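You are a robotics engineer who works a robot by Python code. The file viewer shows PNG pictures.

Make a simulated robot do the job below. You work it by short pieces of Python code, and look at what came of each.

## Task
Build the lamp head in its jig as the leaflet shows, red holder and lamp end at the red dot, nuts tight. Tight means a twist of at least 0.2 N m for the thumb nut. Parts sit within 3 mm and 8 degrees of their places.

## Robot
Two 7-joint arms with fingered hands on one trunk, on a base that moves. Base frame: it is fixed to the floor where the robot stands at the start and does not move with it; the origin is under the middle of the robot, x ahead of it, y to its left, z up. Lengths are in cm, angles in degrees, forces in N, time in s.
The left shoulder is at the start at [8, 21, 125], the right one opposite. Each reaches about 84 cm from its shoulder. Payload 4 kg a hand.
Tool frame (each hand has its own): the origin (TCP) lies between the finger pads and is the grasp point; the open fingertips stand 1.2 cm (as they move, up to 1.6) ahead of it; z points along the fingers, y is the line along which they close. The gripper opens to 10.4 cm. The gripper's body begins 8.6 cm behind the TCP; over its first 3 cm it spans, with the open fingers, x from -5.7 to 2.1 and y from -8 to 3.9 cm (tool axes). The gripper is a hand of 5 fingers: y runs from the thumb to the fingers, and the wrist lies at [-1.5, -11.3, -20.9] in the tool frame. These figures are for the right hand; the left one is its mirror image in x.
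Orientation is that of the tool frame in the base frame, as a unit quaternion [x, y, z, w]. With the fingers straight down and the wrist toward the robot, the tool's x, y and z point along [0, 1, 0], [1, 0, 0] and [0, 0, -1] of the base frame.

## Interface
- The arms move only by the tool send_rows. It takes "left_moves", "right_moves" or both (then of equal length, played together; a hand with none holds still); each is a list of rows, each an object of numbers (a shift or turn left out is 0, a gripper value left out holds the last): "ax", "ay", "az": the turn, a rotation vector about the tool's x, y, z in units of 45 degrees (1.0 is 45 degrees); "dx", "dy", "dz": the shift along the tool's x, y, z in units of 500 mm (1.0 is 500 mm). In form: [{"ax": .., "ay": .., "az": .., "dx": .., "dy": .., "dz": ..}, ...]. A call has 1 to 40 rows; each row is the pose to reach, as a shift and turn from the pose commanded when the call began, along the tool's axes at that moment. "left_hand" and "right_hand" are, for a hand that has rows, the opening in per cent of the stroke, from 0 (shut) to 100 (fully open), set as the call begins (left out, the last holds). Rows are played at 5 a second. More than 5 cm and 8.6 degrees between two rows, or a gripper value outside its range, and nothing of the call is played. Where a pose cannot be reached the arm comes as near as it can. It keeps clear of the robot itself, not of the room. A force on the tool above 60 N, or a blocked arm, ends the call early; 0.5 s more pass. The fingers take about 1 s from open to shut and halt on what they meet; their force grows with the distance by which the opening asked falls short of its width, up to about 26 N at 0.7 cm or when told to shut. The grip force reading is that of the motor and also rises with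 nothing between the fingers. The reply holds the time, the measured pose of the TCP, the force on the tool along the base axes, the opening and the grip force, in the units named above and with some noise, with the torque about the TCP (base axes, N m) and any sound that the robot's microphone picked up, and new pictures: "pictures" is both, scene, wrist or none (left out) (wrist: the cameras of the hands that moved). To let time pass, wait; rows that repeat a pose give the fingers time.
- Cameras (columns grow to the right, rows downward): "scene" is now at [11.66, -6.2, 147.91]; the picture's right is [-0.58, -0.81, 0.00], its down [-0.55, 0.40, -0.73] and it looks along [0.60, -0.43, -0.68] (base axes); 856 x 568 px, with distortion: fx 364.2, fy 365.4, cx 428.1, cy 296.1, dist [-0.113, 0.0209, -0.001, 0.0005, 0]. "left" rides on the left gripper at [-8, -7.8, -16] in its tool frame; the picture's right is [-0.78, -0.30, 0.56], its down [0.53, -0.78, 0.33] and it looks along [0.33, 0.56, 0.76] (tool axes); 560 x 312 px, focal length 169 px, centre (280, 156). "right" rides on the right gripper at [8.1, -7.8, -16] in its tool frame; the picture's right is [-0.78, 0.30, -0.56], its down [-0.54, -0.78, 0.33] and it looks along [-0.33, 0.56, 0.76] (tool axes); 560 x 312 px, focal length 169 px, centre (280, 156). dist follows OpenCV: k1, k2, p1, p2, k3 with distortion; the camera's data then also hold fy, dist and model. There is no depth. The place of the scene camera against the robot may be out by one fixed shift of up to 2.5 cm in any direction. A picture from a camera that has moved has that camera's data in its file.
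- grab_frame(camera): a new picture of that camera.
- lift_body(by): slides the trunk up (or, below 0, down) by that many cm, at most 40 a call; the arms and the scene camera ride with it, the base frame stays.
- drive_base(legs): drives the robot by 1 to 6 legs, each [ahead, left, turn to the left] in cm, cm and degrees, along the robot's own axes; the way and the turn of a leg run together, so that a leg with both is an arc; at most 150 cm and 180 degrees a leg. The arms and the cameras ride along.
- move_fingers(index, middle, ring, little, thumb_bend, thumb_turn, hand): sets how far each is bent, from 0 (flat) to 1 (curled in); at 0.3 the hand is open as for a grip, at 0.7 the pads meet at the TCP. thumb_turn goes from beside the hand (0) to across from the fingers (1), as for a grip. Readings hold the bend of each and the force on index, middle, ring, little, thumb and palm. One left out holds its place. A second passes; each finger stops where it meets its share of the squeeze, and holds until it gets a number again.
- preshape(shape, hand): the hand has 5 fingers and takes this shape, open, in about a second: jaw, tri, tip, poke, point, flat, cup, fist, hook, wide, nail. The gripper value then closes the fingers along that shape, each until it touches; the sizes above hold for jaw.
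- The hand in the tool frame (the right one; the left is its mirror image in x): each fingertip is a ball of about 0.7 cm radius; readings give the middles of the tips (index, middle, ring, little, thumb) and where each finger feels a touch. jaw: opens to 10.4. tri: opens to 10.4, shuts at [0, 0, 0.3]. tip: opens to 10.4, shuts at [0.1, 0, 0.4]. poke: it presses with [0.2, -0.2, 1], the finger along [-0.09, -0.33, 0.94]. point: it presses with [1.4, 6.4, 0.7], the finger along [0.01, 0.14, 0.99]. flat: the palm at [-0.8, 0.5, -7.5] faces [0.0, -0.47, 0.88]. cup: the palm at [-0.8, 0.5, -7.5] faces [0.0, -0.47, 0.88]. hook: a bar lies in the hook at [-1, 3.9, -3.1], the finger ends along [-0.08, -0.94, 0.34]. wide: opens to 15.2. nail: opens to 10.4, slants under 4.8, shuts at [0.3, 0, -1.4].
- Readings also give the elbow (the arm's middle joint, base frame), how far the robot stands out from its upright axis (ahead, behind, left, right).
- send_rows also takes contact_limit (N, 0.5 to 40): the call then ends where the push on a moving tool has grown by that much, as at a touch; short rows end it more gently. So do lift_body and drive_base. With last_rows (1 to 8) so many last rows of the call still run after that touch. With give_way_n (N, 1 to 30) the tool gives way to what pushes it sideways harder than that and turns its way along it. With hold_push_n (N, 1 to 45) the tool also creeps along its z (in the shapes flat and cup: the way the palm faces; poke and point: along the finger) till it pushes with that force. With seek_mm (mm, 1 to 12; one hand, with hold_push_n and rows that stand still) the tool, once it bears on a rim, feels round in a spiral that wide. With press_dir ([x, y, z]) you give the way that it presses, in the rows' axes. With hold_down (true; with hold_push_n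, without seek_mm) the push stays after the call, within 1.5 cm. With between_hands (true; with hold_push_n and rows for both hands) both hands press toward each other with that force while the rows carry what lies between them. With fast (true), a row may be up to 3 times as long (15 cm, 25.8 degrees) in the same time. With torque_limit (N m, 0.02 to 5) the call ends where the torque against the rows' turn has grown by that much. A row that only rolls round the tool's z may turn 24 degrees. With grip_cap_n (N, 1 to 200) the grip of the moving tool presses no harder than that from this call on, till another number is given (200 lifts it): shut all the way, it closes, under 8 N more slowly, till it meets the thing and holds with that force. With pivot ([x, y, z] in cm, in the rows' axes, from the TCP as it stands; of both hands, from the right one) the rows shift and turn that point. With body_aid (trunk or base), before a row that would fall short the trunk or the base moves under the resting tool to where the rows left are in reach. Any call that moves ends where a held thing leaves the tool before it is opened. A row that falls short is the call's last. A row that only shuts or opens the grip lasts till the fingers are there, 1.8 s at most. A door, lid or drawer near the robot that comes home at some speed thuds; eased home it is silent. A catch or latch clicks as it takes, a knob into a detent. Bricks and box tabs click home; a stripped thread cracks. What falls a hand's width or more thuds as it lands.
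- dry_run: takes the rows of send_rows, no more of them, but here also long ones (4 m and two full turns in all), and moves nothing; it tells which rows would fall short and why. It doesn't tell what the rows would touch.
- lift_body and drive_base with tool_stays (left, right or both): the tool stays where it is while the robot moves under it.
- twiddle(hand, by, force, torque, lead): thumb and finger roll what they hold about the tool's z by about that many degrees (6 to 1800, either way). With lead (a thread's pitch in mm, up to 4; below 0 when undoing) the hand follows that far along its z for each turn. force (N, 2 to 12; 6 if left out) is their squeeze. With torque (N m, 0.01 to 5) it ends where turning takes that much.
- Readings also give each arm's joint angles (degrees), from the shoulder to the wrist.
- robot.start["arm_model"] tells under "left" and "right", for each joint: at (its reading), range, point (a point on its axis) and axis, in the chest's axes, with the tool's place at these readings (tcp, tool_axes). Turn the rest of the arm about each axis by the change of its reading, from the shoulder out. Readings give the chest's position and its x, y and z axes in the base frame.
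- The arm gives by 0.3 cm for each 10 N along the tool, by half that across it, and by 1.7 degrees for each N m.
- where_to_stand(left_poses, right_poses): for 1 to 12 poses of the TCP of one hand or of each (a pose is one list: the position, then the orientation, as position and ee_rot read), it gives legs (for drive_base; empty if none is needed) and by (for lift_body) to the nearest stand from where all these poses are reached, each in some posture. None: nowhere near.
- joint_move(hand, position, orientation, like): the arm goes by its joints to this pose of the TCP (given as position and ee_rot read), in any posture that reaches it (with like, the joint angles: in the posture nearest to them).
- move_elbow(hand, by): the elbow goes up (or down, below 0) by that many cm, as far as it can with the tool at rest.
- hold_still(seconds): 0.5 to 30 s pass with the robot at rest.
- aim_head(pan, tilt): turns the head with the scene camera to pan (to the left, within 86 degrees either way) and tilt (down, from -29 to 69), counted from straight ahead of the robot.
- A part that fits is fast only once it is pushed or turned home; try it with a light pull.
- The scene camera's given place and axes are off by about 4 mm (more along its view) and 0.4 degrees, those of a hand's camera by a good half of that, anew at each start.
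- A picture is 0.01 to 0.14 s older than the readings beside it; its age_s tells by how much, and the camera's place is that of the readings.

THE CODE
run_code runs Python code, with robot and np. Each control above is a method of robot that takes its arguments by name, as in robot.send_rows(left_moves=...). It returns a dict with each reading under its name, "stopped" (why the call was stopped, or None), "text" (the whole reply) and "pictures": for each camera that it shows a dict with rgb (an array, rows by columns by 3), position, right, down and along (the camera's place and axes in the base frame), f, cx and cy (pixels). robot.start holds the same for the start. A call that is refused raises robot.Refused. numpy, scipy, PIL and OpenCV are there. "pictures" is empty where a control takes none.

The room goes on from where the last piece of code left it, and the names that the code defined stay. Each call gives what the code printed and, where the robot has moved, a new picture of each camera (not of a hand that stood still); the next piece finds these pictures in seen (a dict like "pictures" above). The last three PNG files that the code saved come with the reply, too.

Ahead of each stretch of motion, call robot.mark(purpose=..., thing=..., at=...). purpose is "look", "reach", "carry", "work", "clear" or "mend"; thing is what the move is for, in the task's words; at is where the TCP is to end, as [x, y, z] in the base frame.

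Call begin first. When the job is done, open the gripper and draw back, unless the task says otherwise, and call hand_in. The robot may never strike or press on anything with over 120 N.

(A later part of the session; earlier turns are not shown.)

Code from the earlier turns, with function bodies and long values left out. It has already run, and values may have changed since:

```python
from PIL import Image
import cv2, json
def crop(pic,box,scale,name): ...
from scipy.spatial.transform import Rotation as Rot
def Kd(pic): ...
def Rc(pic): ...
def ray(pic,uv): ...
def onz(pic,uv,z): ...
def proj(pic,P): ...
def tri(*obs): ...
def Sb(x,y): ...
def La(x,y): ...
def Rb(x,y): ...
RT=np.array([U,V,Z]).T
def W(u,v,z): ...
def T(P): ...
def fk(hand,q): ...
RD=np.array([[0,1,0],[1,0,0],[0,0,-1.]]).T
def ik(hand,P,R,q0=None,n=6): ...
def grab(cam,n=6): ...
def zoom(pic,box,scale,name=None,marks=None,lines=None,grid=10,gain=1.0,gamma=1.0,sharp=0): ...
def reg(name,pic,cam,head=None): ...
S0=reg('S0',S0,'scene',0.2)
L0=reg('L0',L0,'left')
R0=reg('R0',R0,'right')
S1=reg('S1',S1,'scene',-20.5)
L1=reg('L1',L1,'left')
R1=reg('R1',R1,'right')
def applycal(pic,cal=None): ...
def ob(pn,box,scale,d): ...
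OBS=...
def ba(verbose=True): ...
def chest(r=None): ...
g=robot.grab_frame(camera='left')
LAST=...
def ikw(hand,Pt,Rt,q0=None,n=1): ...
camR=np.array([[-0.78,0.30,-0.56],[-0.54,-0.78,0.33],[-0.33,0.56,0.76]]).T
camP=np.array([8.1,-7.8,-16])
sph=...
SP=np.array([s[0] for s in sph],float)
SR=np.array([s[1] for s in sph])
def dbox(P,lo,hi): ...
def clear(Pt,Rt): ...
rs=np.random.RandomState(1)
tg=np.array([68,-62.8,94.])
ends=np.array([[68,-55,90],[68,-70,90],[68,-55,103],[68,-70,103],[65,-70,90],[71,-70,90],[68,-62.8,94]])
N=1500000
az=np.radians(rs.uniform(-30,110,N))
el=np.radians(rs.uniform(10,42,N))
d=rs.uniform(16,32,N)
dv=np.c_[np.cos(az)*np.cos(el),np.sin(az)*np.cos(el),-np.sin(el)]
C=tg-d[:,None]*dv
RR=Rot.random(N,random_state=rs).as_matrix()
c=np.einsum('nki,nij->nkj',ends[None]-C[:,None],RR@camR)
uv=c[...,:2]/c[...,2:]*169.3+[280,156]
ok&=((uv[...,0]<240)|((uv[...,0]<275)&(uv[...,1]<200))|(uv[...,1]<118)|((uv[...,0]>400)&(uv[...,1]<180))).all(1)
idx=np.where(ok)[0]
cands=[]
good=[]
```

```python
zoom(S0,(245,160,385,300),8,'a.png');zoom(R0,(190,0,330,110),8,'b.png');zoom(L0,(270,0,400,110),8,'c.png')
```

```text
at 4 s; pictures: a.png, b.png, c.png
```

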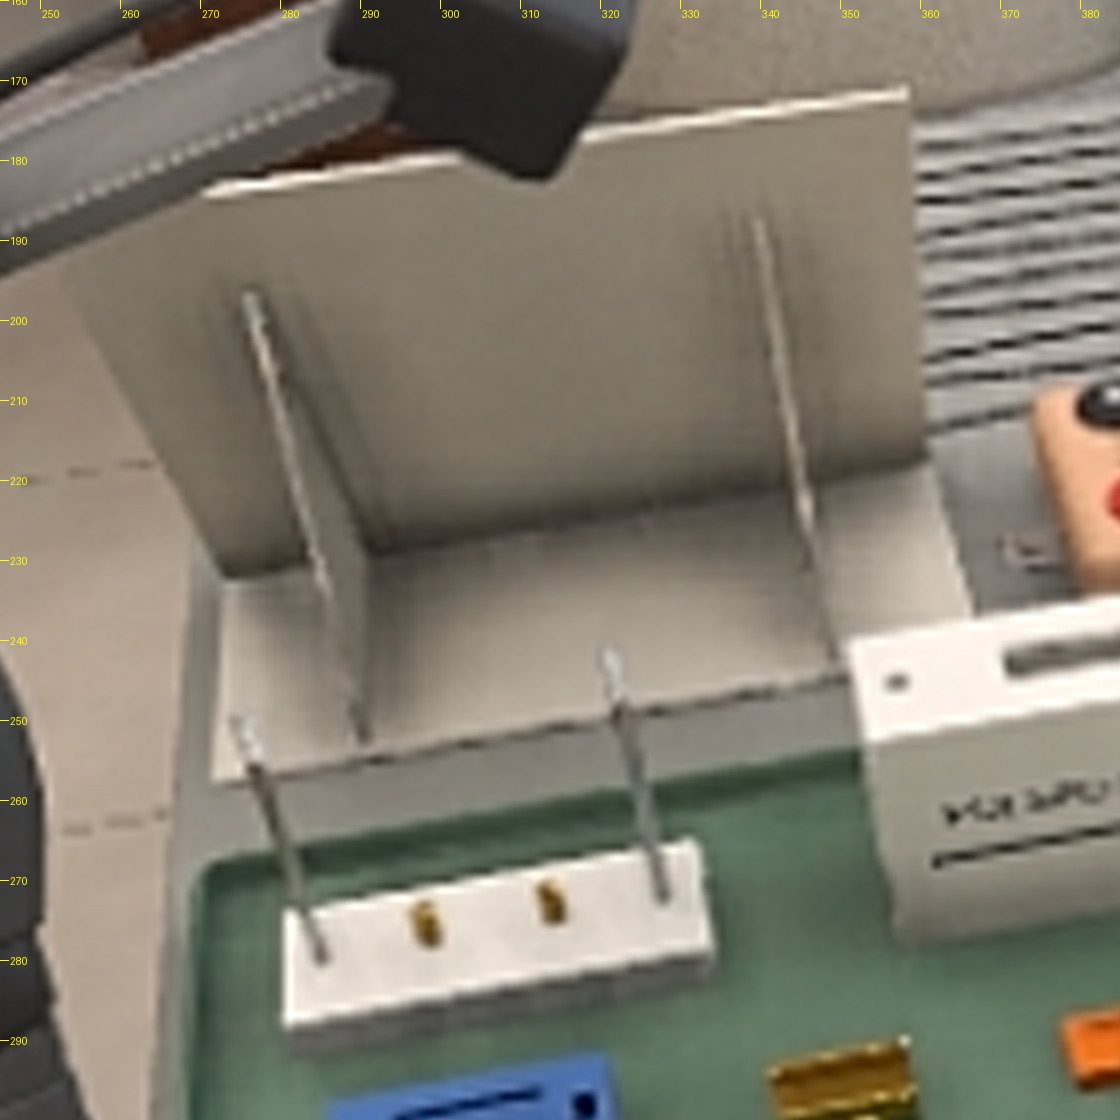

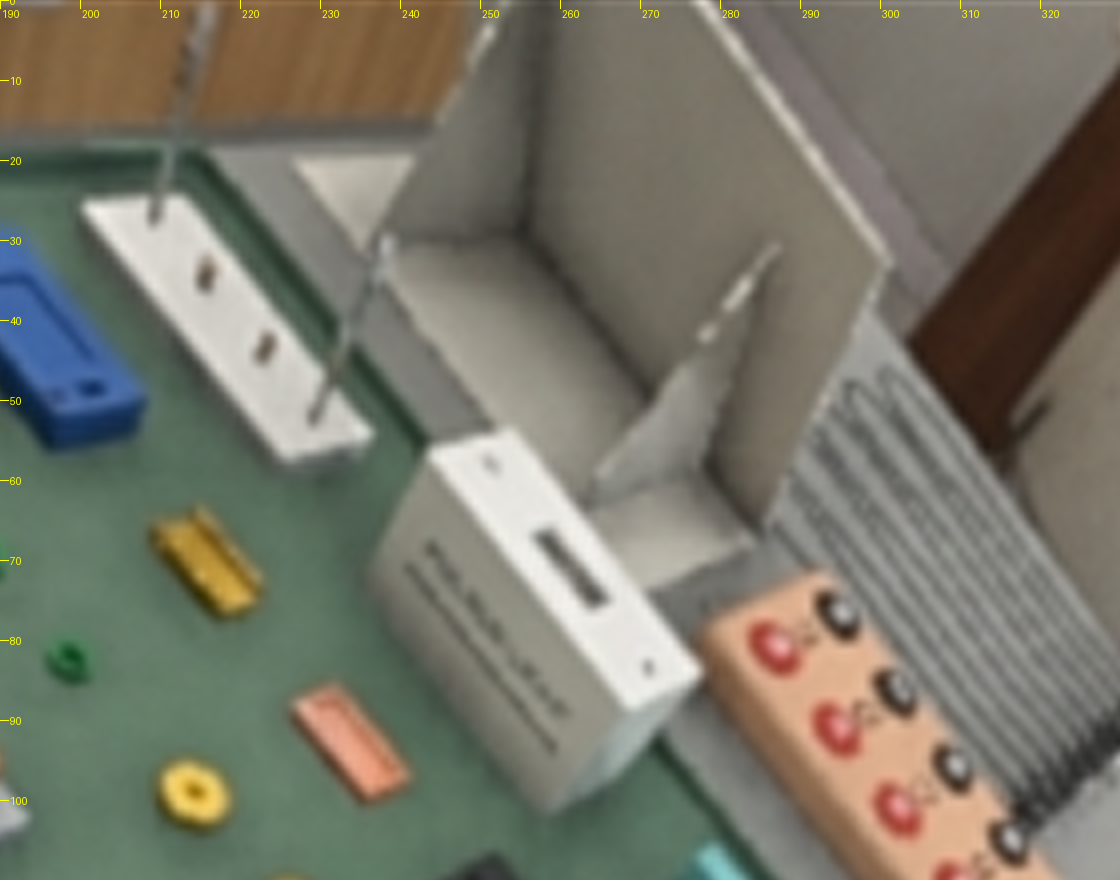

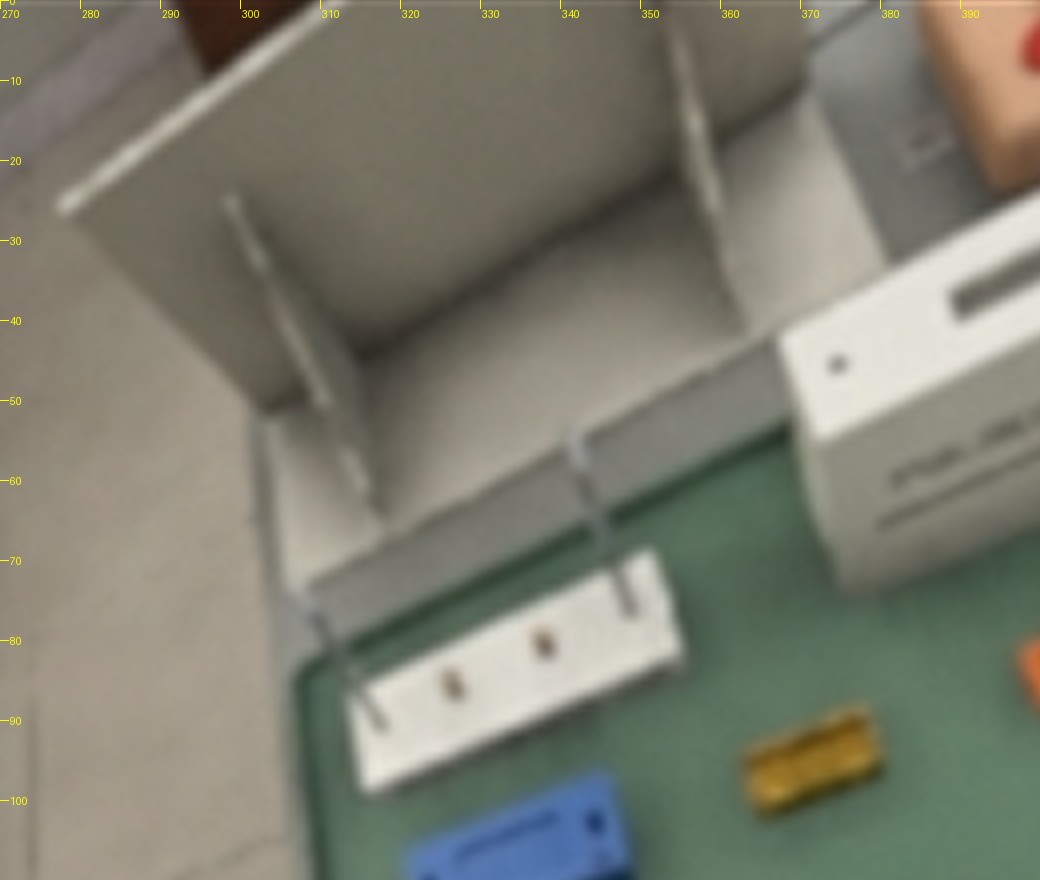

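```python
OBS[:]=[o for o in OBS if o[1] not in('rod1','rod2')]
ob('S0',(245,160),8,{'cardTR':(907,94),'cardFL':(212,781),'baseFL':(284,1029),'baseFR':(714,948),'baseBR':(698,842),'baseBL':(285,910),'rod1':(243,717),'rod2':(610,651),'rod1b':(321,960),'rod2b':(662,898)})
ob('R0',(190,0),8,{'cardTR':(886,262),'cardFL':(293,160),'baseFL':(82,204),'baseFR':(283,463),'baseBR':(375,435),'baseBL':(183,196),'rod2':(387,240),'rod1b':(154,220),'rod2b':(314,418)})
ob('L0',(270,0),8,{'baseFL':(364,796),'baseFR':(684,655),'baseBR':(652,548),'rod1':(296,592),'rod2':(571,435),'rod1b':(383,727),'rod2b':(631,612)})
PT=ba(False)
for k in PT:
    if k[:3] in('car','bas','rod'): print(k,T(PT[k]))
print(T(onz(S0,(245+205/8,160+872/8),89.6)))
def Ry(yaw): return Rot.from_euler('z',yaw,degrees=True).as_matrix()@RD
def meas(hand,r=None):
    r=r or LAST
    return T(r[hand+'_position']),RT.T@Rot.from_quat(r[hand+'_ee_rot']).as_matrix()
CMD={'left':(T([52.02,-67.05,121.03]),RT.T@Rot.from_quat([0.82,0.572,0,-0.002]).as_matrix()),
     'right':(T([22.76,-102.93,120.76]),RT.T@Rot.from_quat([0.821,0.571,0.001,-0.002]).as_matrix())}
def mkrows(hand,poses):
    P0,R0_=CMD[hand];rows=[]
    for P,R in poses:
        d=R0_.T@(np.array(P,float)-P0)/50;a=np.degrees(Rot.from_matrix(R0_.T@R).as_rotvec())/45
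        rows.append(dict(dx=float(d[0]),dy=float(d[1]),dz=float(d[2]),ax=float(a[0]),ay=float(a[1]),az=float(a[2])))
    return rows
def path(hand,wps,step=4.0,astep=7.5,n=None,rnd=3.0,start=None,ease=True):
    # wps: list of (P,R or None); rounded corners, eased speed
    P0,R0_=start or CMD[hand];Ps=[np.array(P0,float)];Rs=[R0_]
    for P,R in wps: Ps.append(np.array(P,float));Rs.append(Rs[-1] if R is None else R)
    D=[];Q=[]
    for i in range(len(Ps)-1):
        rv=Rot.from_matrix(Rs[i].T@Rs[i+1]).as_rotvec();m=max(2,int(max(np.linalg.norm(Ps[i+1]-Ps[i]),np.degrees(np.linalg.norm(rv))/2)/0.1))
        for t in np.arange(m)/m: D.append(Ps[i]+t*(Ps[i+1]-Ps[i]));Q.append(Rs[i]@Rot.from_rotvec(rv*t).as_matrix())
    D.append(Ps[-1]);Q.append(Rs[-1]);D=np.array(D);Q=np.array(Q)
    if len(Ps)>2 and rnd>0:
        k=int(rnd/0.1);S=D.copy()
        for i in range(len(D)):
            w=min(k,i,len(D)-1-i);S[i]=D[i-w:i+w+1].mean(0)
        D=S
    ds=np.maximum(np.linalg.norm(np.diff(D,axis=0),axis=1)/step,np.degrees((Rot.from_matrix(Q[:-1]).inv()*Rot.from_matrix(Q[1:])).magnitude())/astep)+1e-9
    s=np.r_[0,np.cumsum(ds)];L=s[-1]
    if n is None: n=max(1,int(np.ceil(L+(1.5 if ease and L>1.5 else 0))))
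    w=np.ones(n)
    if ease and n>=4: w[0]=.5;w[-1]=.35;w[-2]=.75
    t=np.cumsum(w)/w.sum()*L
    out=[]
    for x in t:
        i=min(np.searchsorted(s,x-1e-9),len(s)-1);i=max(i,1);f=(x-s[i-1])/(s[i]-s[i-1])
        out.append((D[i-1]+f*(D[i]-D[i-1]),Q[i-1]@Rot.from_rotvec(Rot.from_matrix(Q[i-1].T@Q[i]).as_rotvec()*f).as_matrix()))
    out[-1]=(Ps[-1],Rs[-1]);return out
def rpy(R): return Rot.from_matrix(R@RD.T).as_rotvec(degrees=True)
def show(r,hand='left'):
    P,R=meas(hand,r)
    print(hand,'t',r['t'],'stop:',r['stopped'],'| P',P,'rot',rpy(R),'dCmd',P-CMD[hand][0],'F',T(r[hand+'_ft_force']),'Tq',T(r[hand+'_ft_torque']),'w',r[hand+'_grip_width'],'gf',r[hand+'_grip_force'],'ff',r[hand+'_finger forces'])
STD=('t:','left_','right_','trunk travel','robot x','stands out','chest ','head pan')
def extra(r):
    for l in r['text'].split('\n'):
        if not l.startswith(STD) or 'touch' in l or 'mean' in l: print('   >',l)
def send(left=None,right=None,quiet=False,**kw):
    global LAST
    a={}
    if left: a['left_moves']=mkrows('left',left)
    if right: a['right_moves']=mkrows('right',right)
    r=robot.send_rows(**a,**kw);LAST=r
    for h,ps in (('left',left),('right',right)):
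        if ps:
            CMD[h]=(np.array(ps[-1][0],float),ps[-1][1])
            if r['stopped'] or 'hold_push_n' in kw or 'give_way_n' in kw:
                CMD[h]=(meas(h,r)[0],ps[-1][1] if 'give_way_n' not in kw and 'torque_limit' not in kw else meas(h,r)[1])
            if not quiet: show(r,h)
    if not quiet: extra(r)
    return r
def dry(left=None,right=None):
    a={}
    if left: a['left_moves']=mkrows('left',left)
    if right: a['right_moves']=mkrows('right',right)
    print(robot.dry_run(**a)['text'])
RP=(good[1][0][4].copy(),good[1][0][5].copy());print(RP)
pl=path('left',[((80,-20,116),Ry(0)),((84,4,110),Ry(0))]);pr=path('right',[RP]);print(len(pl),len(pr))
dry(left=pl);dry(right=pr)
```

```text
baseBL [92.97 16.38 90.1 ]
baseBR [93.09  2.9  89.98]
baseFL [87.22 16.45 89.9 ]
baseFR [87.16  2.83 89.93]
cardFL [103.48  19.56  88.48]
cardTR [105.36  -8.17 109.14]
rod1 [ 87.81  14.63 100.99]
rod1b [90.23 15.24 90.04]
rod2 [89.94  4.11 99.73]
rod2b [90.18  4.27 90.15]
[96.61 19.25 89.6 ]
(array([ 69.52, -85.91, 103.23]), array([[-0.45,  0.36,  0.82],
       [ 0.86,  0.41,  0.3 ],
       [-0.23,  0.84, -0.49]]))
15 11
every row is in reach
left fingertips at the last pose, as now bent (base frame): [[85.6, -27.0, 109.8], [86.2, -25.4, 109.7], [86.9, -23.8, 110.1], [87.1, -22.3, 112.0], [74.7, -22.4, 109.8]]
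every row is in reach
right fingertips at the last pose, as now bent (base frame): [[39.4, -102.0, 107.9], [39.8, -103.6, 108.3], [39.6, -105.2, 108.9], [38.1, -106.7, 110.0], [33.8, -105.7, 98.3]]
at 4 s; pictures: scene
```

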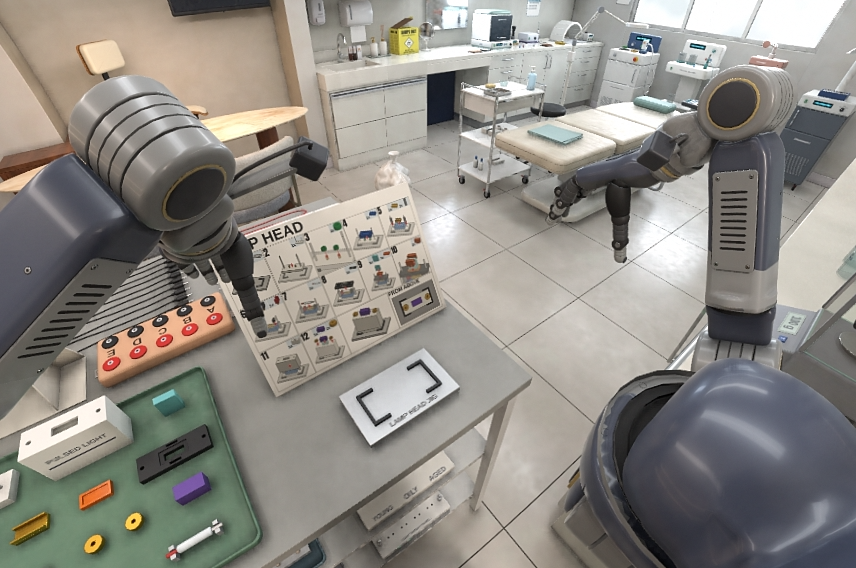

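```python
zoom(S1,(640,150,856,450),3.5,'a.png',grid=20);zoom(R1,(120,230,420,312),4,'b.png',grid=20);zoom(S0,(760,280,856,400),6,'c.png',grid=20)
for z in (70,75,80,85,90,95):
    print(z,T(onz(R1,(178,264),z)),T(onz(S0,(790,343),z)),T(onz(S1,(790,320),z)))
```

```text
70 [ 42.19 -91.43  70.  ] [  43.21 -126.03   70.  ] [  22.42 -184.91   70.  ]
75 [ 42.67 -90.65  75.  ] [  41.3 -118.1   75. ] [  23.18 -176.06   75.  ]
80 [ 43.15 -89.86  80.  ] [  39.39 -110.17   80.  ] [  23.94 -167.22   80.  ]
85 [ 43.63 -89.08  85.  ] [  37.48 -102.25   85.  ] [  24.7  -158.38   85.  ]
90 [ 44.11 -88.3   90.  ] [ 35.57 -94.32  90.  ] [  25.46 -149.53   90.  ]
95 [ 44.59 -87.51  95.  ] [ 33.66 -86.4   95.  ] [  26.22 -140.69   95.  ]
at 4 s; pictures: a.png, b.png, c.png
```

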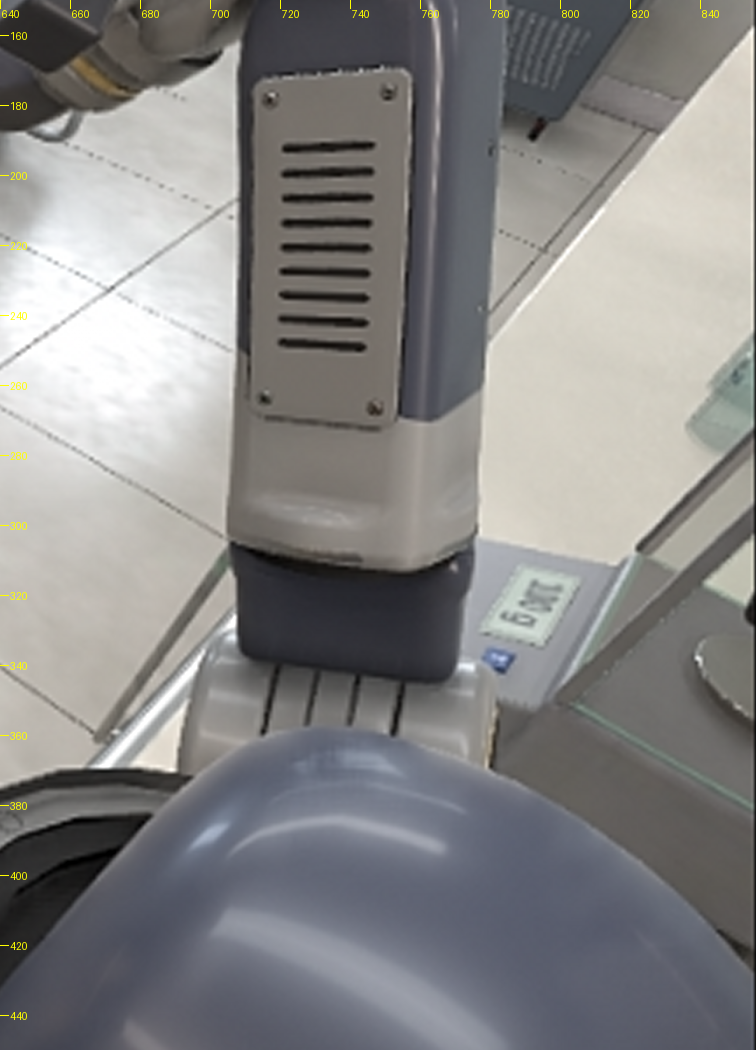

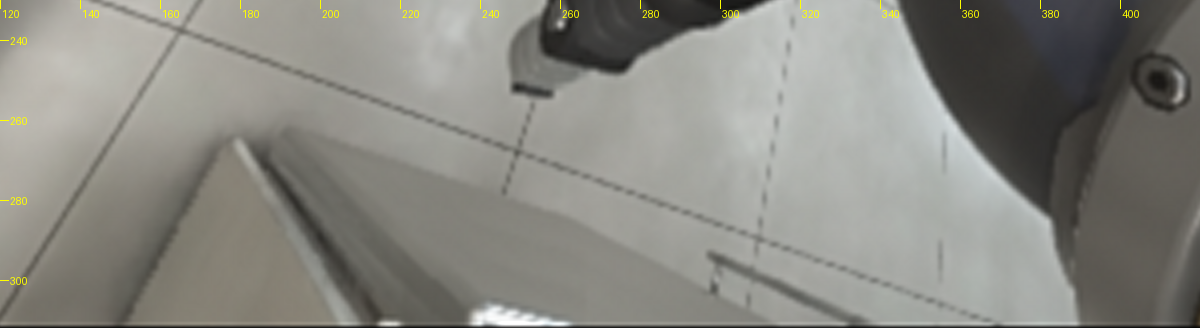

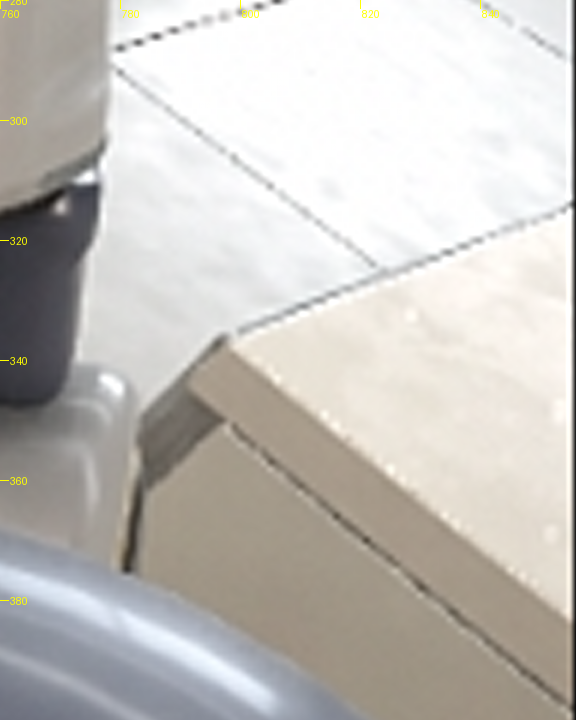

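```python
robot.mark(purpose='reach',thing='base plate with rods',at=list(W(88,7.9,106)))
pl=path('left',[((80,-20,116),Ry(0)),((88,7.9,106),Ry(0))]);pr=path('right',[RP],n=len(pl))
r=send(left=pl,right=pr);print(r['text'])
L2=reg('L2',applycal(reg('L2',grab('left',3),'left'))|{}, 'left') if False else applycal(reg('L2',grab('left',3),'left'))
R2=applycal(reg('R2',grab('right',3),'right'))
zoom(L2,(200,60,480,312),4,'a.png',grid=20);zoom(R2,(0,0,280,220),4,'b.png',grid=20)
```

```text
left t 8.6 stop: None | P [ 87.77   7.86 106.06] rot [ 0.09 -0.07 -0.09] dCmd [-0.23 -0.04  0.06] F [-0.67  0.4  -0.3 ] Tq [-0.    0.03 -0.03] w 10.38 gf 0.1 ff [0.1, 0.0, 0.0, 0.0, 0.0, 0.0]
right t 8.6 stop: None | P [ 69.44 -85.7  103.35] rot [  2.4  -61.12  31.94] dCmd [-0.08  0.21  0.12] F [-0.46 -0.48  0.3 ] Tq [-0.02  0.   -0.02] w 10.35 gf 0.1 ff [0.0, 0.0, 0.1, 0.0, 0.1, 0.0]
   > left joints allow a turn about the tool's z of: [30.0, -100.0]
   > right joints allow a turn about the tool's z of: [230.0, -100.0]
t: 8.6
left_position: [85.28, -22.19, 106.06]
left_ee_rot: [0.818, 0.575, 0.001, 0.0]
left_ft_force: [-0.5, 0.6, -0.3]
left_ft_torque: [0.01, 0.03, -0.03]
left_grip_width: 10.38
left_grip_force: 0.1
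left_shape: jaw
left_bend: [0.3, 0.3, 0.3, 0.3, 0.3, 0.97]
left_finger forces: [0.1, 0.0, 0.0, 0.0, 0.0, 0.0]
left_fingertips: [[-0.59, 5.82, 0.29], [1.07, 5.86, 0.38], [2.81, 6.03, -0.03], [4.36, 5.7, -1.85], [-0.04, -5.88, 0.21]]
left_joint angles: [52.3, 80.3, -59.8, 46.0, 69.2, -67.5, -12.6]
left_elbow: [46.35, -11.03, 119.13]
right_position: [36.49, -104.09, 103.35]
right_ee_rot: [0.523, 0.689, 0.305, 0.399]
right_ft_force: [-0.6, -0.3, 0.3]
right_ft_torque: [-0.02, 0.01, -0.02]
right_grip_width: 10.35
right_grip_force: 0.1
right_shape: jaw
right_bend: [0.3, 0.3, 0.3, 0.3, 0.3, 0.97]
right_finger forces: [0.0, 0.0, 0.1, 0.0, 0.1, 0.0]
right_fingertips: [[0.58, 5.71, 0.29], [-1.15, 5.9, 0.4], [-2.77, 5.9, -0.04], [-4.29, 5.7, -1.94], [-0.01, -5.92, 0.22]]
right_joint angles: [77.2, 29.1, -22.2, 72.1, 106.3, -84.8, -94.9]
right_elbow: [5.43, -80.3, 97.96]
left joints allow a turn about the tool's z of: [30.0, -100.0]
right joints allow a turn about the tool's z of: [230.0, -100.0]
trunk travel left (down, up): [-62.5, 21.5]
robot x, y, heading: [7.88, -45.44, -20.5]
stands out: [72.5, 27.0, 54.7, 62.9]
chest position: [7.92, -45.16, 125.04]
chest axes: [[0.9378, -0.3471, -0.0023], [0.3471, 0.9378, -0.0001], [0.0022, -0.0007, 1.0]]
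head pan, tilt: [-35.6, 42.7]
at 9 s; pictures: scene, right, left, a.png, b.png
```

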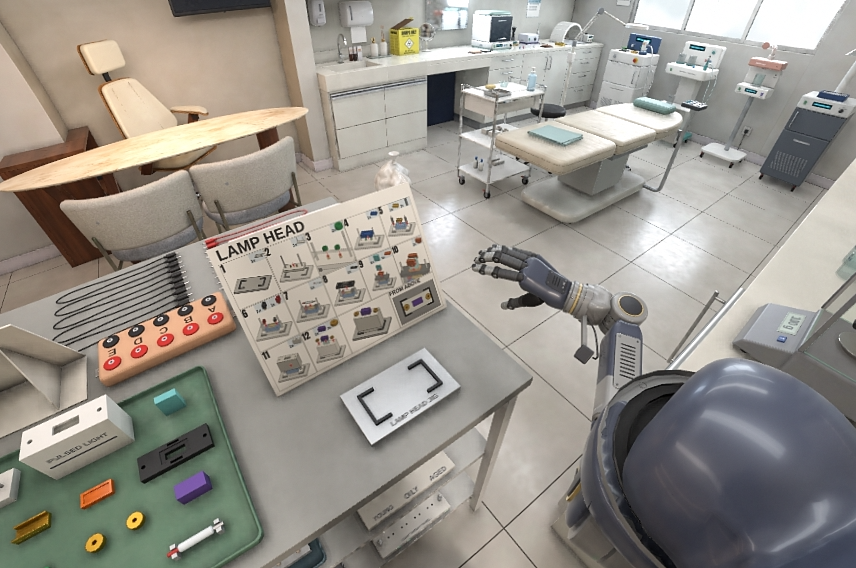

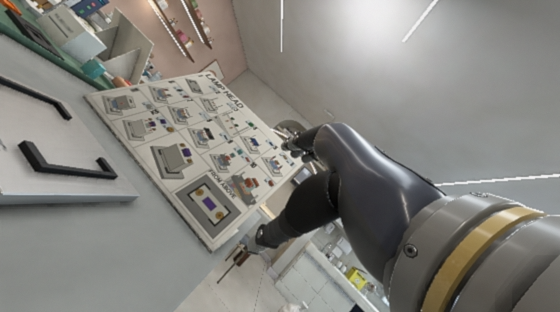

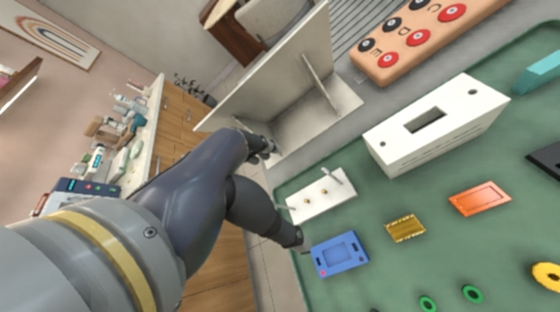

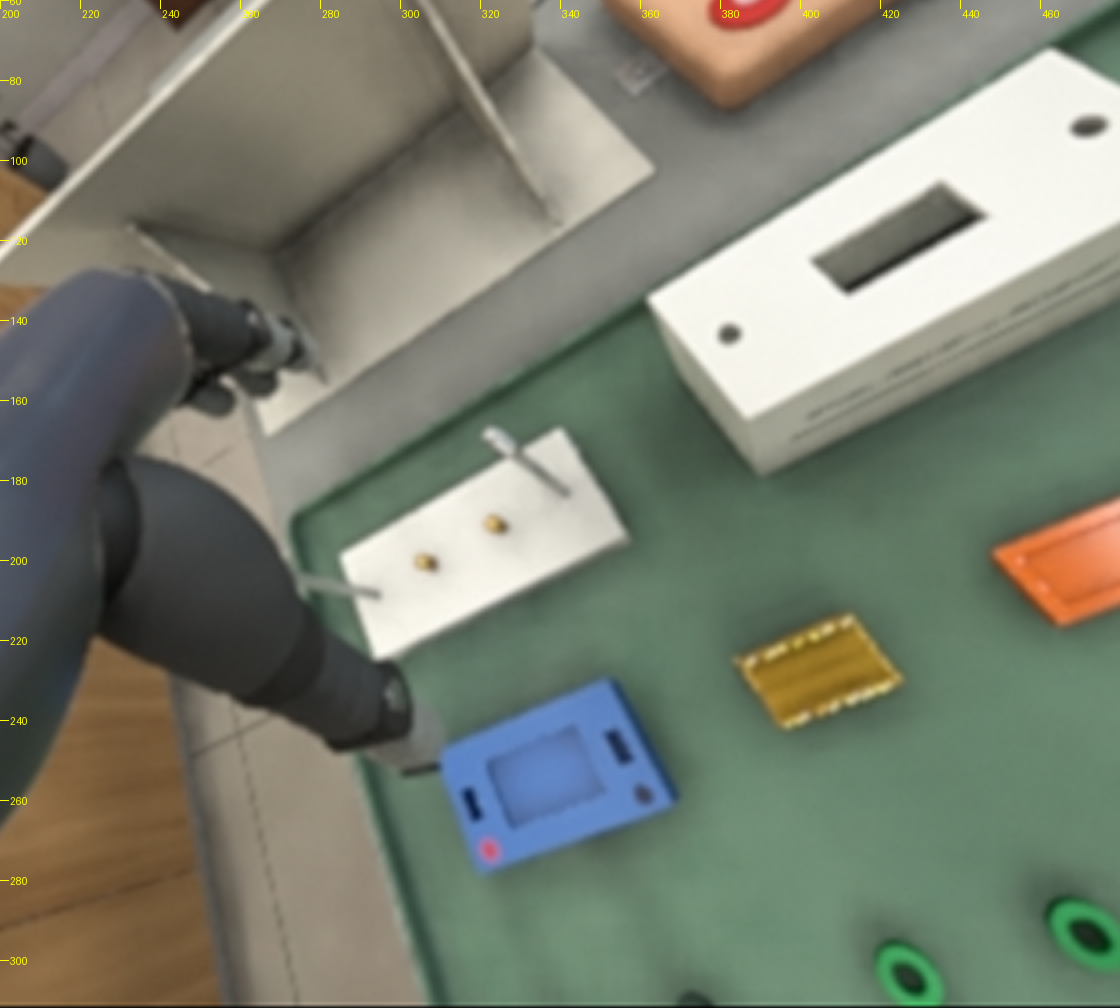

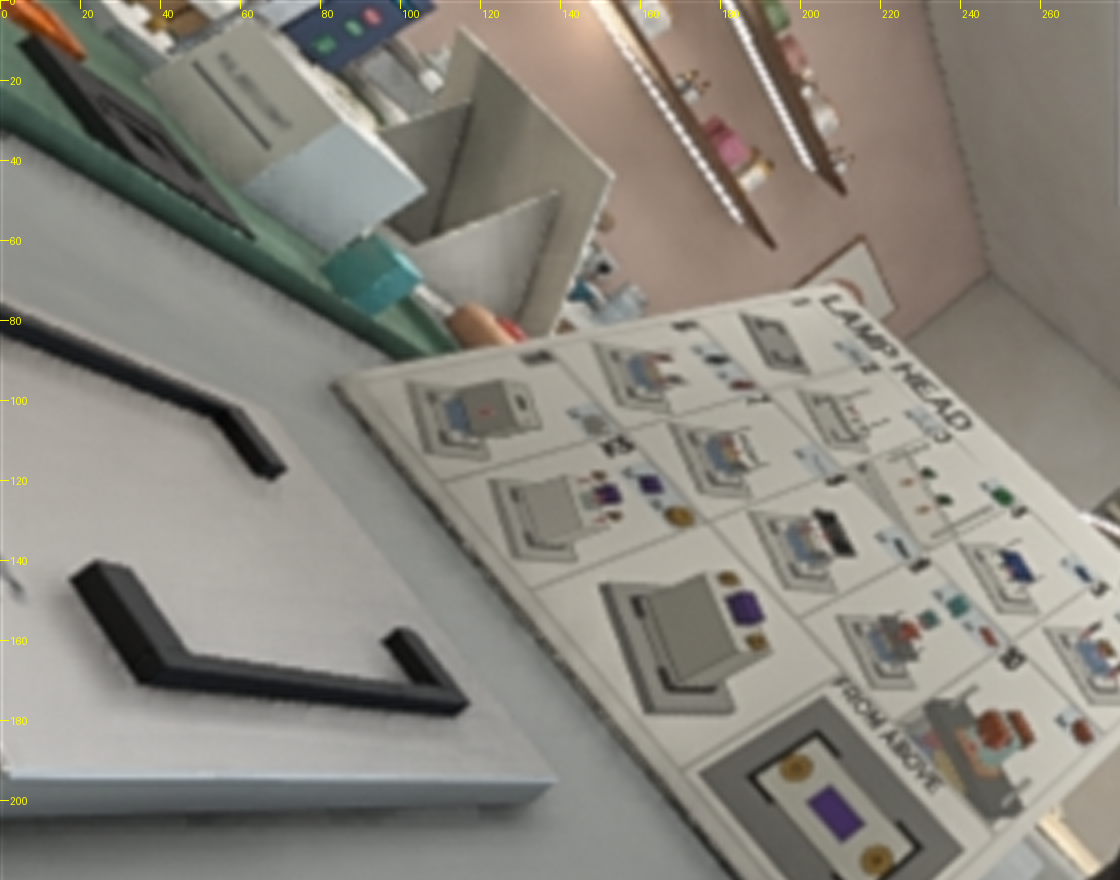

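```python
S2=applycal(reg('S2',grab('scene',6),'scene',-20.5))
def rect(pic,O,ex,ey,w,h,ppc,sharp=0.0,gain=1,gamma=1):
    xs=(np.arange(int(w*ppc))+.5)/ppc;ys=(np.arange(int(h*ppc))+.5)/ppc
    G=O+xs[None,:,None]*ex+ys[:,None,None]*ey
    K,d=Kd(pic);c=(G-pic['position'])@Rc(pic);x=c[...,0]/c[...,2];y=c[...,1]/c[...,2];r2=x*x+y*y
    k=1+d[0]*r2+d[1]*r2*r2;xd=x*k+2*d[2]*x*y+d[3]*(r2+2*x*x);yd=y*k+d[2]*(r2+2*y*y)+2*d[3]*x*y
    a=pic['rgb'].astype(np.float32)
    if sharp: a=a+sharp*(a-cv2.GaussianBlur(a,(0,0),1.0))
    a=255*np.clip(a*gain/255,0,1)**gamma
    return np.clip(cv2.remap(a.astype(np.float32),(xd*K[0,0]+K[0,2]).astype(np.float32),(yd*K[1,1]+K[1,2]).astype(np.float32),cv2.INTER_CUBIC),0,255).astype(np.uint8)
BL=tri((S2,(276.5,396)),(R2,(83,96)),(L1,(324.5,182.5)));BR=tri((S2,(446,307)),(R2,(212,251)),(L1,(490.5,89)));TL=tri((S2,(205,250)),(R2,(211,71)),(L1,(255,104)))
print([(T(a),e) for a,e in (BL,BR,TL)])
ex=BR[0]-BL[0];w=np.linalg.norm(ex);ex/=w;ey=BL[0]-TL[0];h=np.linalg.norm(ey);ey/=h
LEAF=(TL[0],ex,ey,w,h)
Image.fromarray(rect(S2,*LEAF,36,sharp=.6)).save('a.png')
zoom(L2,(275,150,435,290),8,'b.png')
zoom(L2,(355,60,560,225),6,'c.png')
```

```text
[(array([ 81.6 , -42.97,  88.46]), [0.1, 0.2, 0.11]), (array([ 81.36, -84.68,  88.61]), [0.11, 0.03, 0.08]), (array([ 96.11, -43.11, 114.87]), [0.24, 0.3, 0.07])]
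at 9 s; pictures: a.png, b.png, c.png
```

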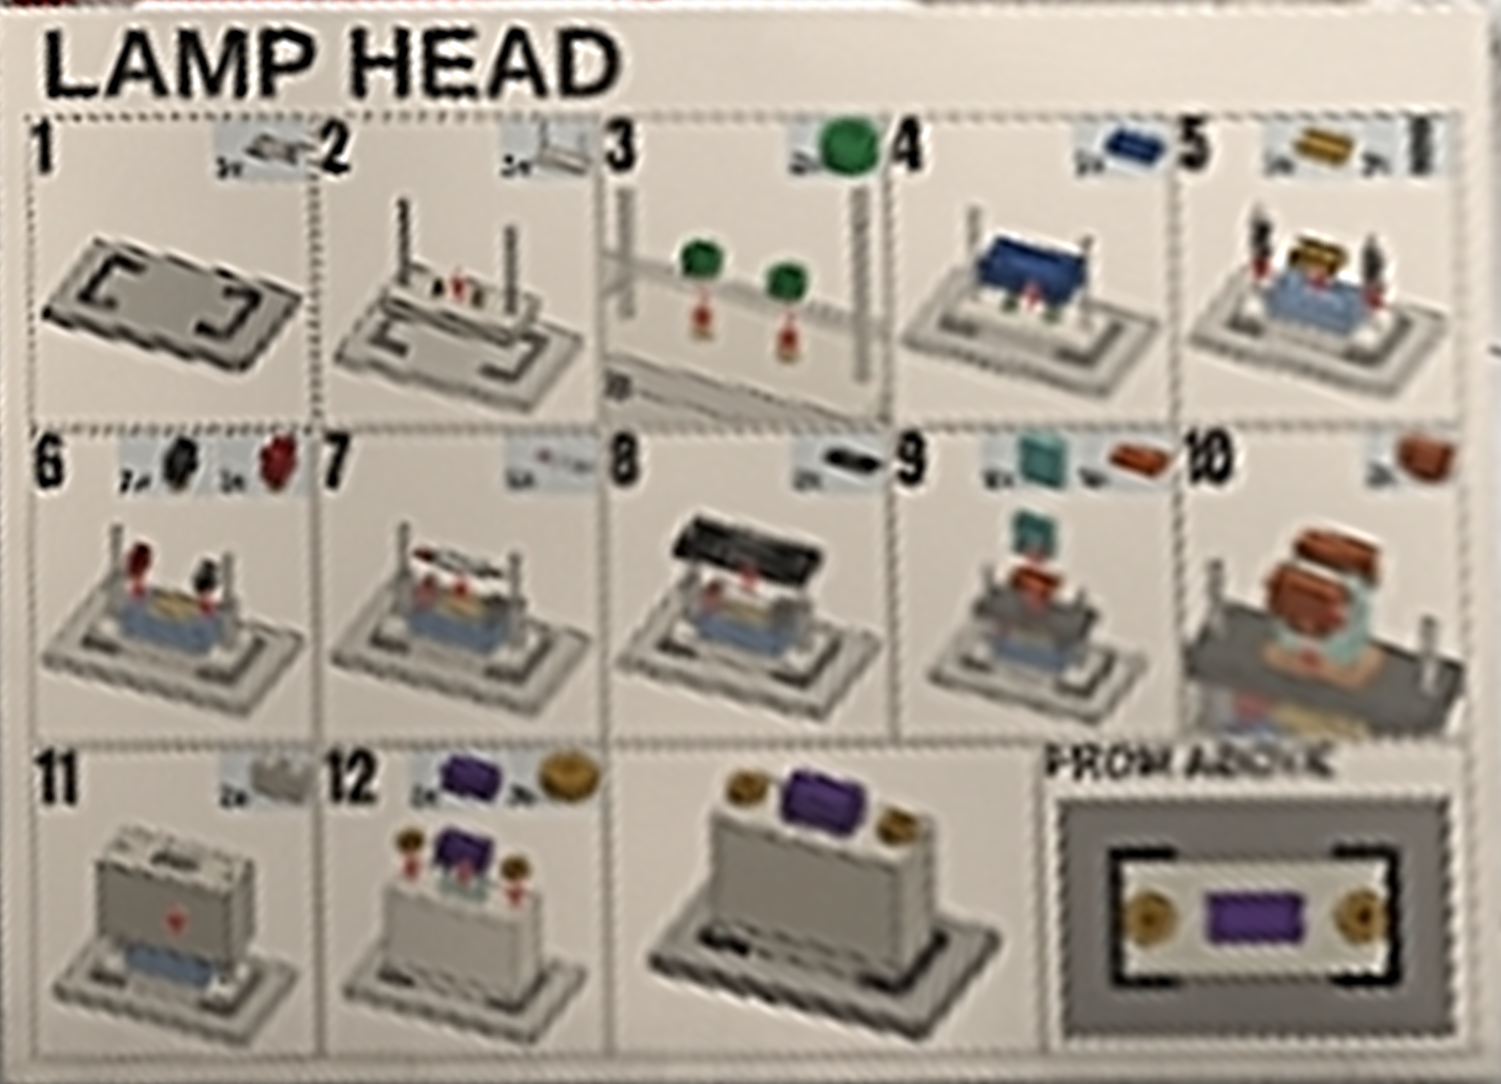

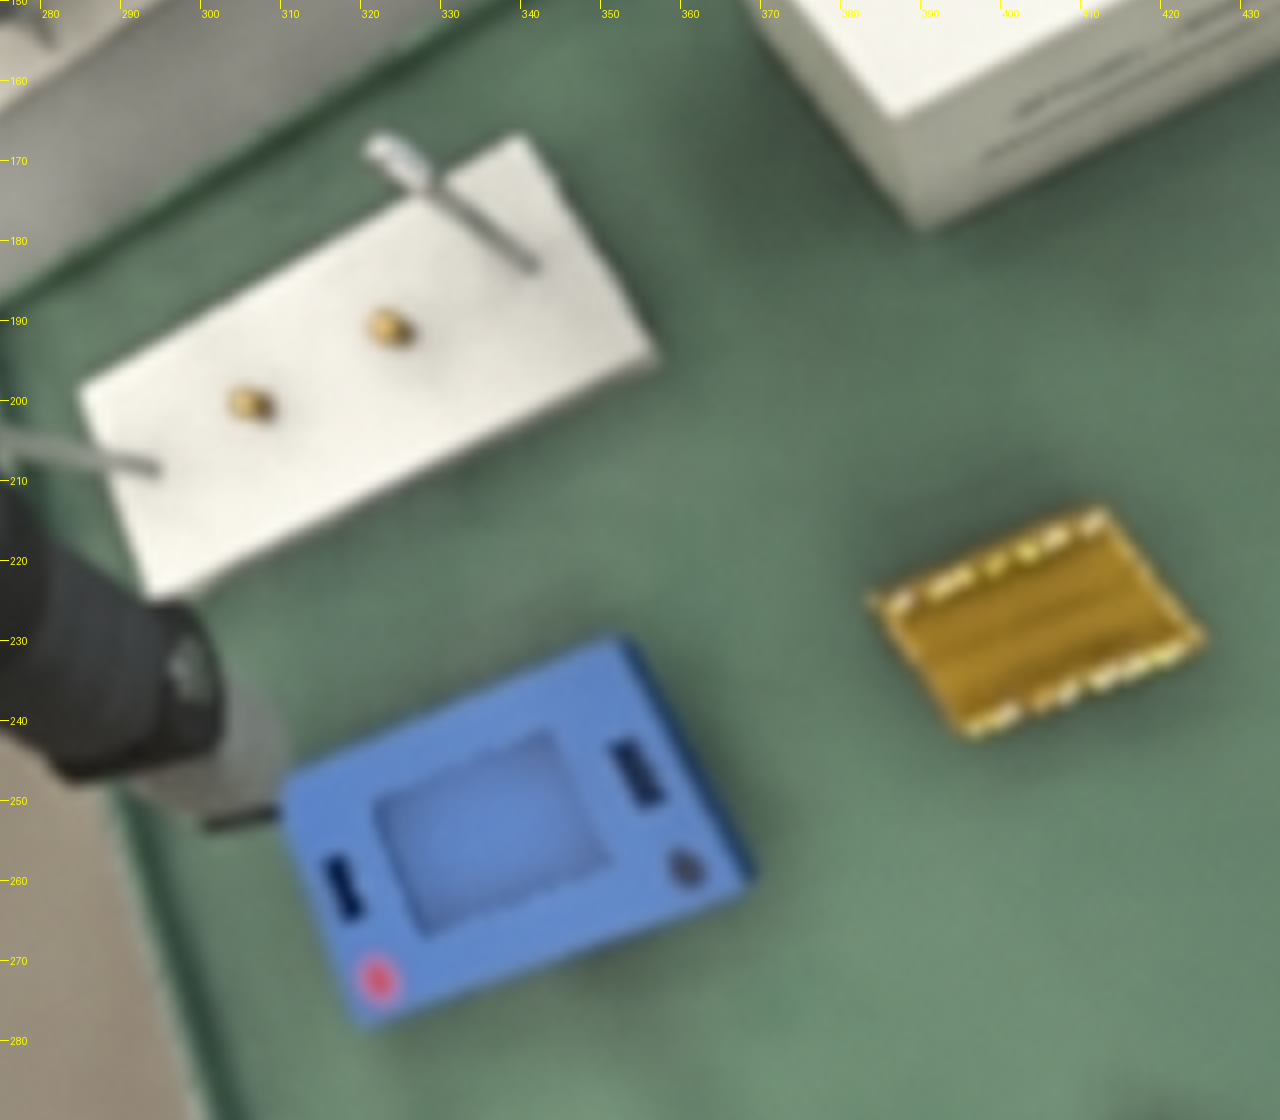

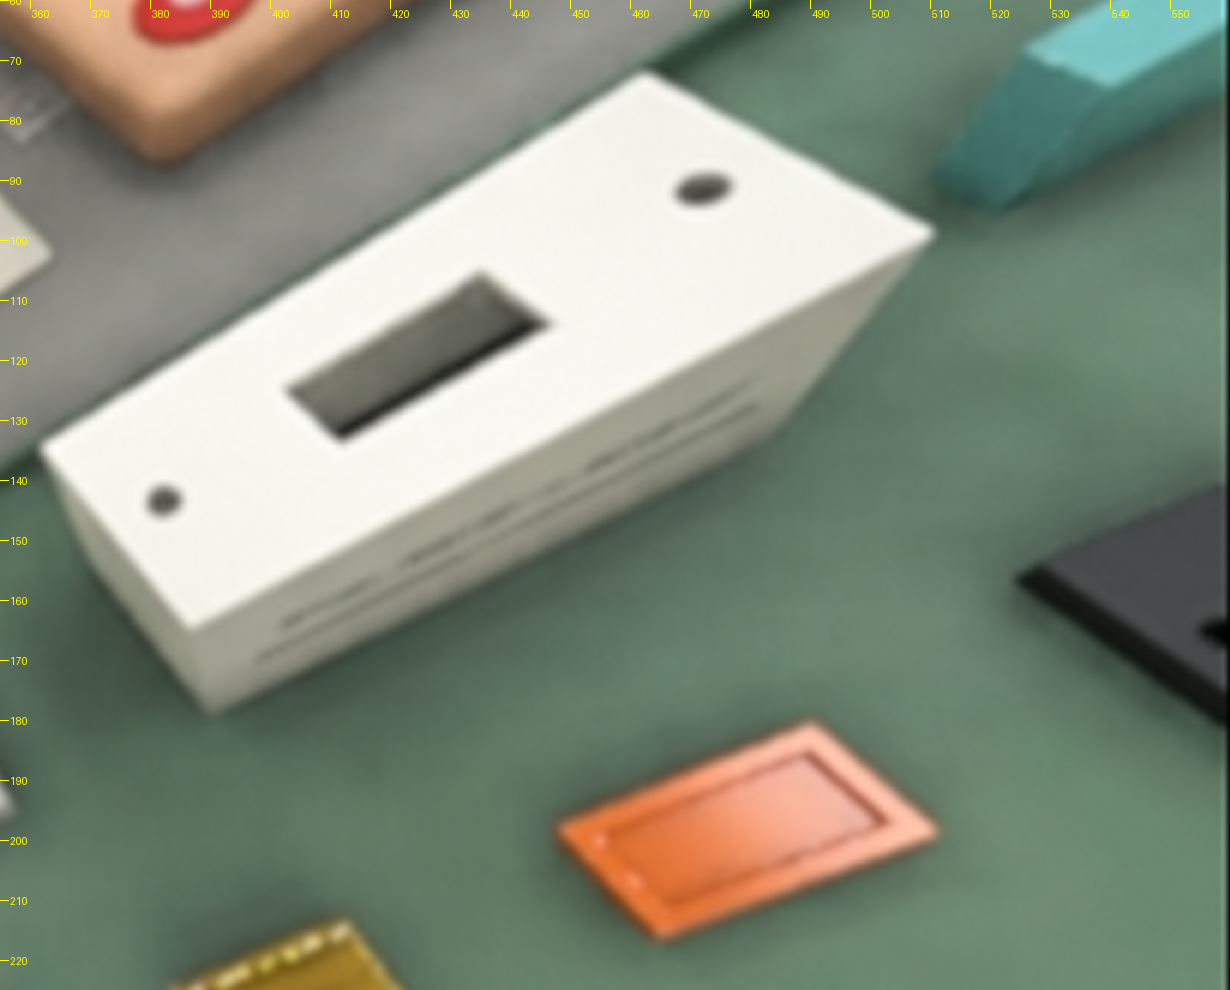

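```python
ob('L2',(275,150),8,{'baseBL':(77,388),'baseBR':(522,130),'baseFR':(654,349),'rod2':(383,149),'rod2b':(533,266),'rod1b':(155,469),'reddot':(379,979),'blackdot':(686,868),'nip1':(245,403),'nip2':(385,326),
 'blkBR':(613,634),'blkFR':(745,884),'blkFL':(359,1030),'slot1':(343,889),'slot2':(636,773)})
ob('L2',(355,60),6,{'hole1':(164,500),'hole2':(703,188),'covBL':(38,448),'covBR':(647,69),'covFR':(938,231),'covFL':(192,629),'covFLb':(212,714),'filBL':(554,828),'filBR':(811,719),'filFR':(942,831),'filFL':(661,942)})
ob('L2',(200,60),4,{'g1':(909,974),'g2':(1088,936)})
ob('R2',(0,0),4,{'jBR':(556,781),'bBR':(469,703),'cardTR':(614,177)})
ob('S0',(245,160),8,{'nip1':(424,910),'nip2':(549,888),'covBL':(846,640),'covFL':(868,742),'covFLb':(900,945)})
ob('R0',(190,0),8,{'nip1':(208,263),'nip2':(269,338),'covBL':(510,428),'covFL':(428,450),'covFR':(627,712),'covBR':(702,671),'filBL':(336,684),'filFL':(292,708),'filFR':(367,802),'filBR':(411,775),'slot2':(91,388),'blackdot':(57,396)})
for k,uv in {'blkBR':(287,290),'blkFR':(294,340),'blkFL':(149,367),'slot1':(158,336),'slot2':(273,315),'blackdot':(276,334),'covBR':(615,48),'covFR':(632,94),'filBL':(513,269),'filBR':(595,257),'filFR':(601,282),'filFL':(518,297)}.items(): OBS.append(('S0',k,np.array(Sb(*uv))))
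PT=ba()
zoom(S2,(0,380,270,568),5,'a.png')
zoom(R2,(0,65,145,210),8,'b.png')
```

```text
{'scene': array([-0.11, -0.04, -0.22, -0.07, -0.02,  0.14]), 'left': array([-0.14,  0.09,  0.  ,  0.05, -0.04,  0.03]), 'right': array([ 0.12,  0.01,  0.25,  0.07, -0.22, -0.31]), 'shift': array([0.22, 1.23, 1.14])} rms px 0.2109258023616989
bBL [ 71.49 -55.25  90.24] [('S1', 0.0), ('L1', 0.0), ('R1', 0.0)]
bBR [ 71.64 -70.07  90.12] [('S1', 0.3), ('L1', 0.2), ('R1', 0.2), ('R2', 0.1)]
bFR [ 64.55 -70.09  90.13] [('S1', 0.0), ('L1', 0.0)]
baseBL [93.28 16.86 89.75] [('S0', 0.3), ('R0', 0.4), ('L2', 0.4)]
baseBR [93.35  3.15 89.64] [('S0', 0.5), ('R0', 0.4), ('L0', 0.2), ('L2', 0.3)]
baseFL [87.4  16.83 89.58] [('S0', 0.2), ('R0', 0.3), ('L0', 0.6)]
baseFR [87.43  3.13 89.55] [('S0', 0.4), ('R0', 0.2), ('L0', 0.4), ('L2', 0.0)]
blackdot [78.55  7.56 90.37] [('L2', 0.1), ('R0', 0.2), ('S0', 0.1)]
blkBR [82.64  6.76 90.09] [('L2', 0.1), ('S0', 0.2)]
blkFL [77.83 15.13 90.43] [('L2', 0.4), ('S0', 0.7)]
blkFR [78.01  6.71 90.16] [('L2', 0.3), ('S0', 0.5)]
cardFL [103.77  20.01  88.14] [('S0', 0.2), ('R0', 0.2)]
cardTR [105.61  -7.96 108.99] [('S0', 0.1), ('R0', 0.4), ('R2', 0.6)]
covBL [93.24 -2.69 96.47] [('L2', 0.1), ('S0', 0.2), ('R0', 0.2)]
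covBR [ 93.28 -16.43  96.49] [('L2', 0.1), ('R0', 0.6), ('S0', 0.8)]
covFL [87.36 -2.8  96.61] [('L2', 0.1), ('S0', 0.3), ('R0', 0.3)]
covFLb [87.37 -2.72 88.45] [('L2', 0.1), ('S0', 0.2)]
covFR [ 87.45 -16.36  96.57] [('L2', 0.1), ('R0', 0.2), ('S0', 0.4)]
filBL [81.64 -7.   89.18] [('L2', 0.2), ('R0', 0.2), ('S0', 0.3)]
filBR [ 81.7  -12.14  88.97] [('L2', 0.2), ('R0', 0.5), ('S0', 0.7)]
filFL [78.92 -7.   89.19] [('L2', 0.2), ('R0', 1.0), ('S0', 0.5)]
filFR [ 79.03 -12.13  89.01] [('L2', 0.1), ('R0', 0.5), ('S0', 0.4)]
g1 [71.77  2.89 88.89] [('S0', 0.2), ('L0', 0.4), ('R0', 0.4), ('L2', 0.4)]
g2 [71.73 -2.05 88.92] [('S0', 0.2), ('L0', 0.2), ('R0', 0.2), ('L2', 0.1)]
hole1 [90.3  -4.07 96.59] [('S0', 0.1), ('L0', 0.2), ('R0', 0.0), ('L2', 0.1)]
hole2 [ 90.35 -15.07  96.53] [('S0', 0.1), ('L0', 0.1), ('R0', 0.1), ('L2', 0.1)]
jBL [ 73.94 -52.65  89.49] [('S1', 0.5), ('L1', 0.4), ('R1', 0.2)]
jBR [ 74.13 -72.67  89.31] [('S1', 0.2), ('L1', 0.2), ('R1', 0.2), ('R2', 0.2)]
jFL [ 61.99 -52.78  89.47] [('S1', 0.1), ('L1', 0.3), ('R1', 0.2)]
jFR [ 62.15 -72.7   89.28] [('S1', 0.1), ('L1', 0.4), ('R1', 0.7)]
nip1 [90.23 12.01 91.03] [('L2', 0.1), ('S0', 0.1), ('R0', 0.3)]
nip2 [90.28  8.   90.99] [('L2', 0.0), ('S0', 0.1), ('R0', 0.0)]
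nut1 [71.71 -9.08 89.5 ] [('S0', 0.3), ('L0', 0.2), ('R0', 0.1)]
nut2 [ 71.72 -15.09  89.5 ] [('S0', 0.4), ('L0', 0.1), ('R0', 0.4)]
reddot [78.53 14.44 90.35] [('S0', 0.4), ('L0', 0.2), ('R0', 0.1), ('L2', 0.2)]
rod1 [ 88.01  14.98 100.74] [('S0', 0.1), ('L0', 0.2)]
rod1b [90.28 15.54 89.82] [('S0', 0.2), ('R0', 0.2), ('L0', 0.2), ('L2', 0.2)]
rod2 [90.33  4.44 99.36] [('S0', 0.1), ('R0', 0.2), ('L0', 0.4), ('L2', 0.1)]
rod2b [90.21  4.5  89.96] [('S0', 0.5), ('R0', 0.4), ('L0', 0.2), ('L2', 0.2)]
slot1 [80.21 14.42 90.47] [('L2', 0.1), ('S0', 0.1)]
slot2 [80.25  7.61 90.38] [('L2', 0.1), ('R0', 0.1), ('S0', 0.2)]
sp1 [71.76 14.95 92.7 ] [('S0', 0.1), ('L0', 0.1), ('R0', 0.1)]
sp2 [71.66  9.91 92.79] [('S0', 0.1), ('L0', 0.2), ('R0', 0.1)]
at 9 s; pictures: a.png, b.png
```

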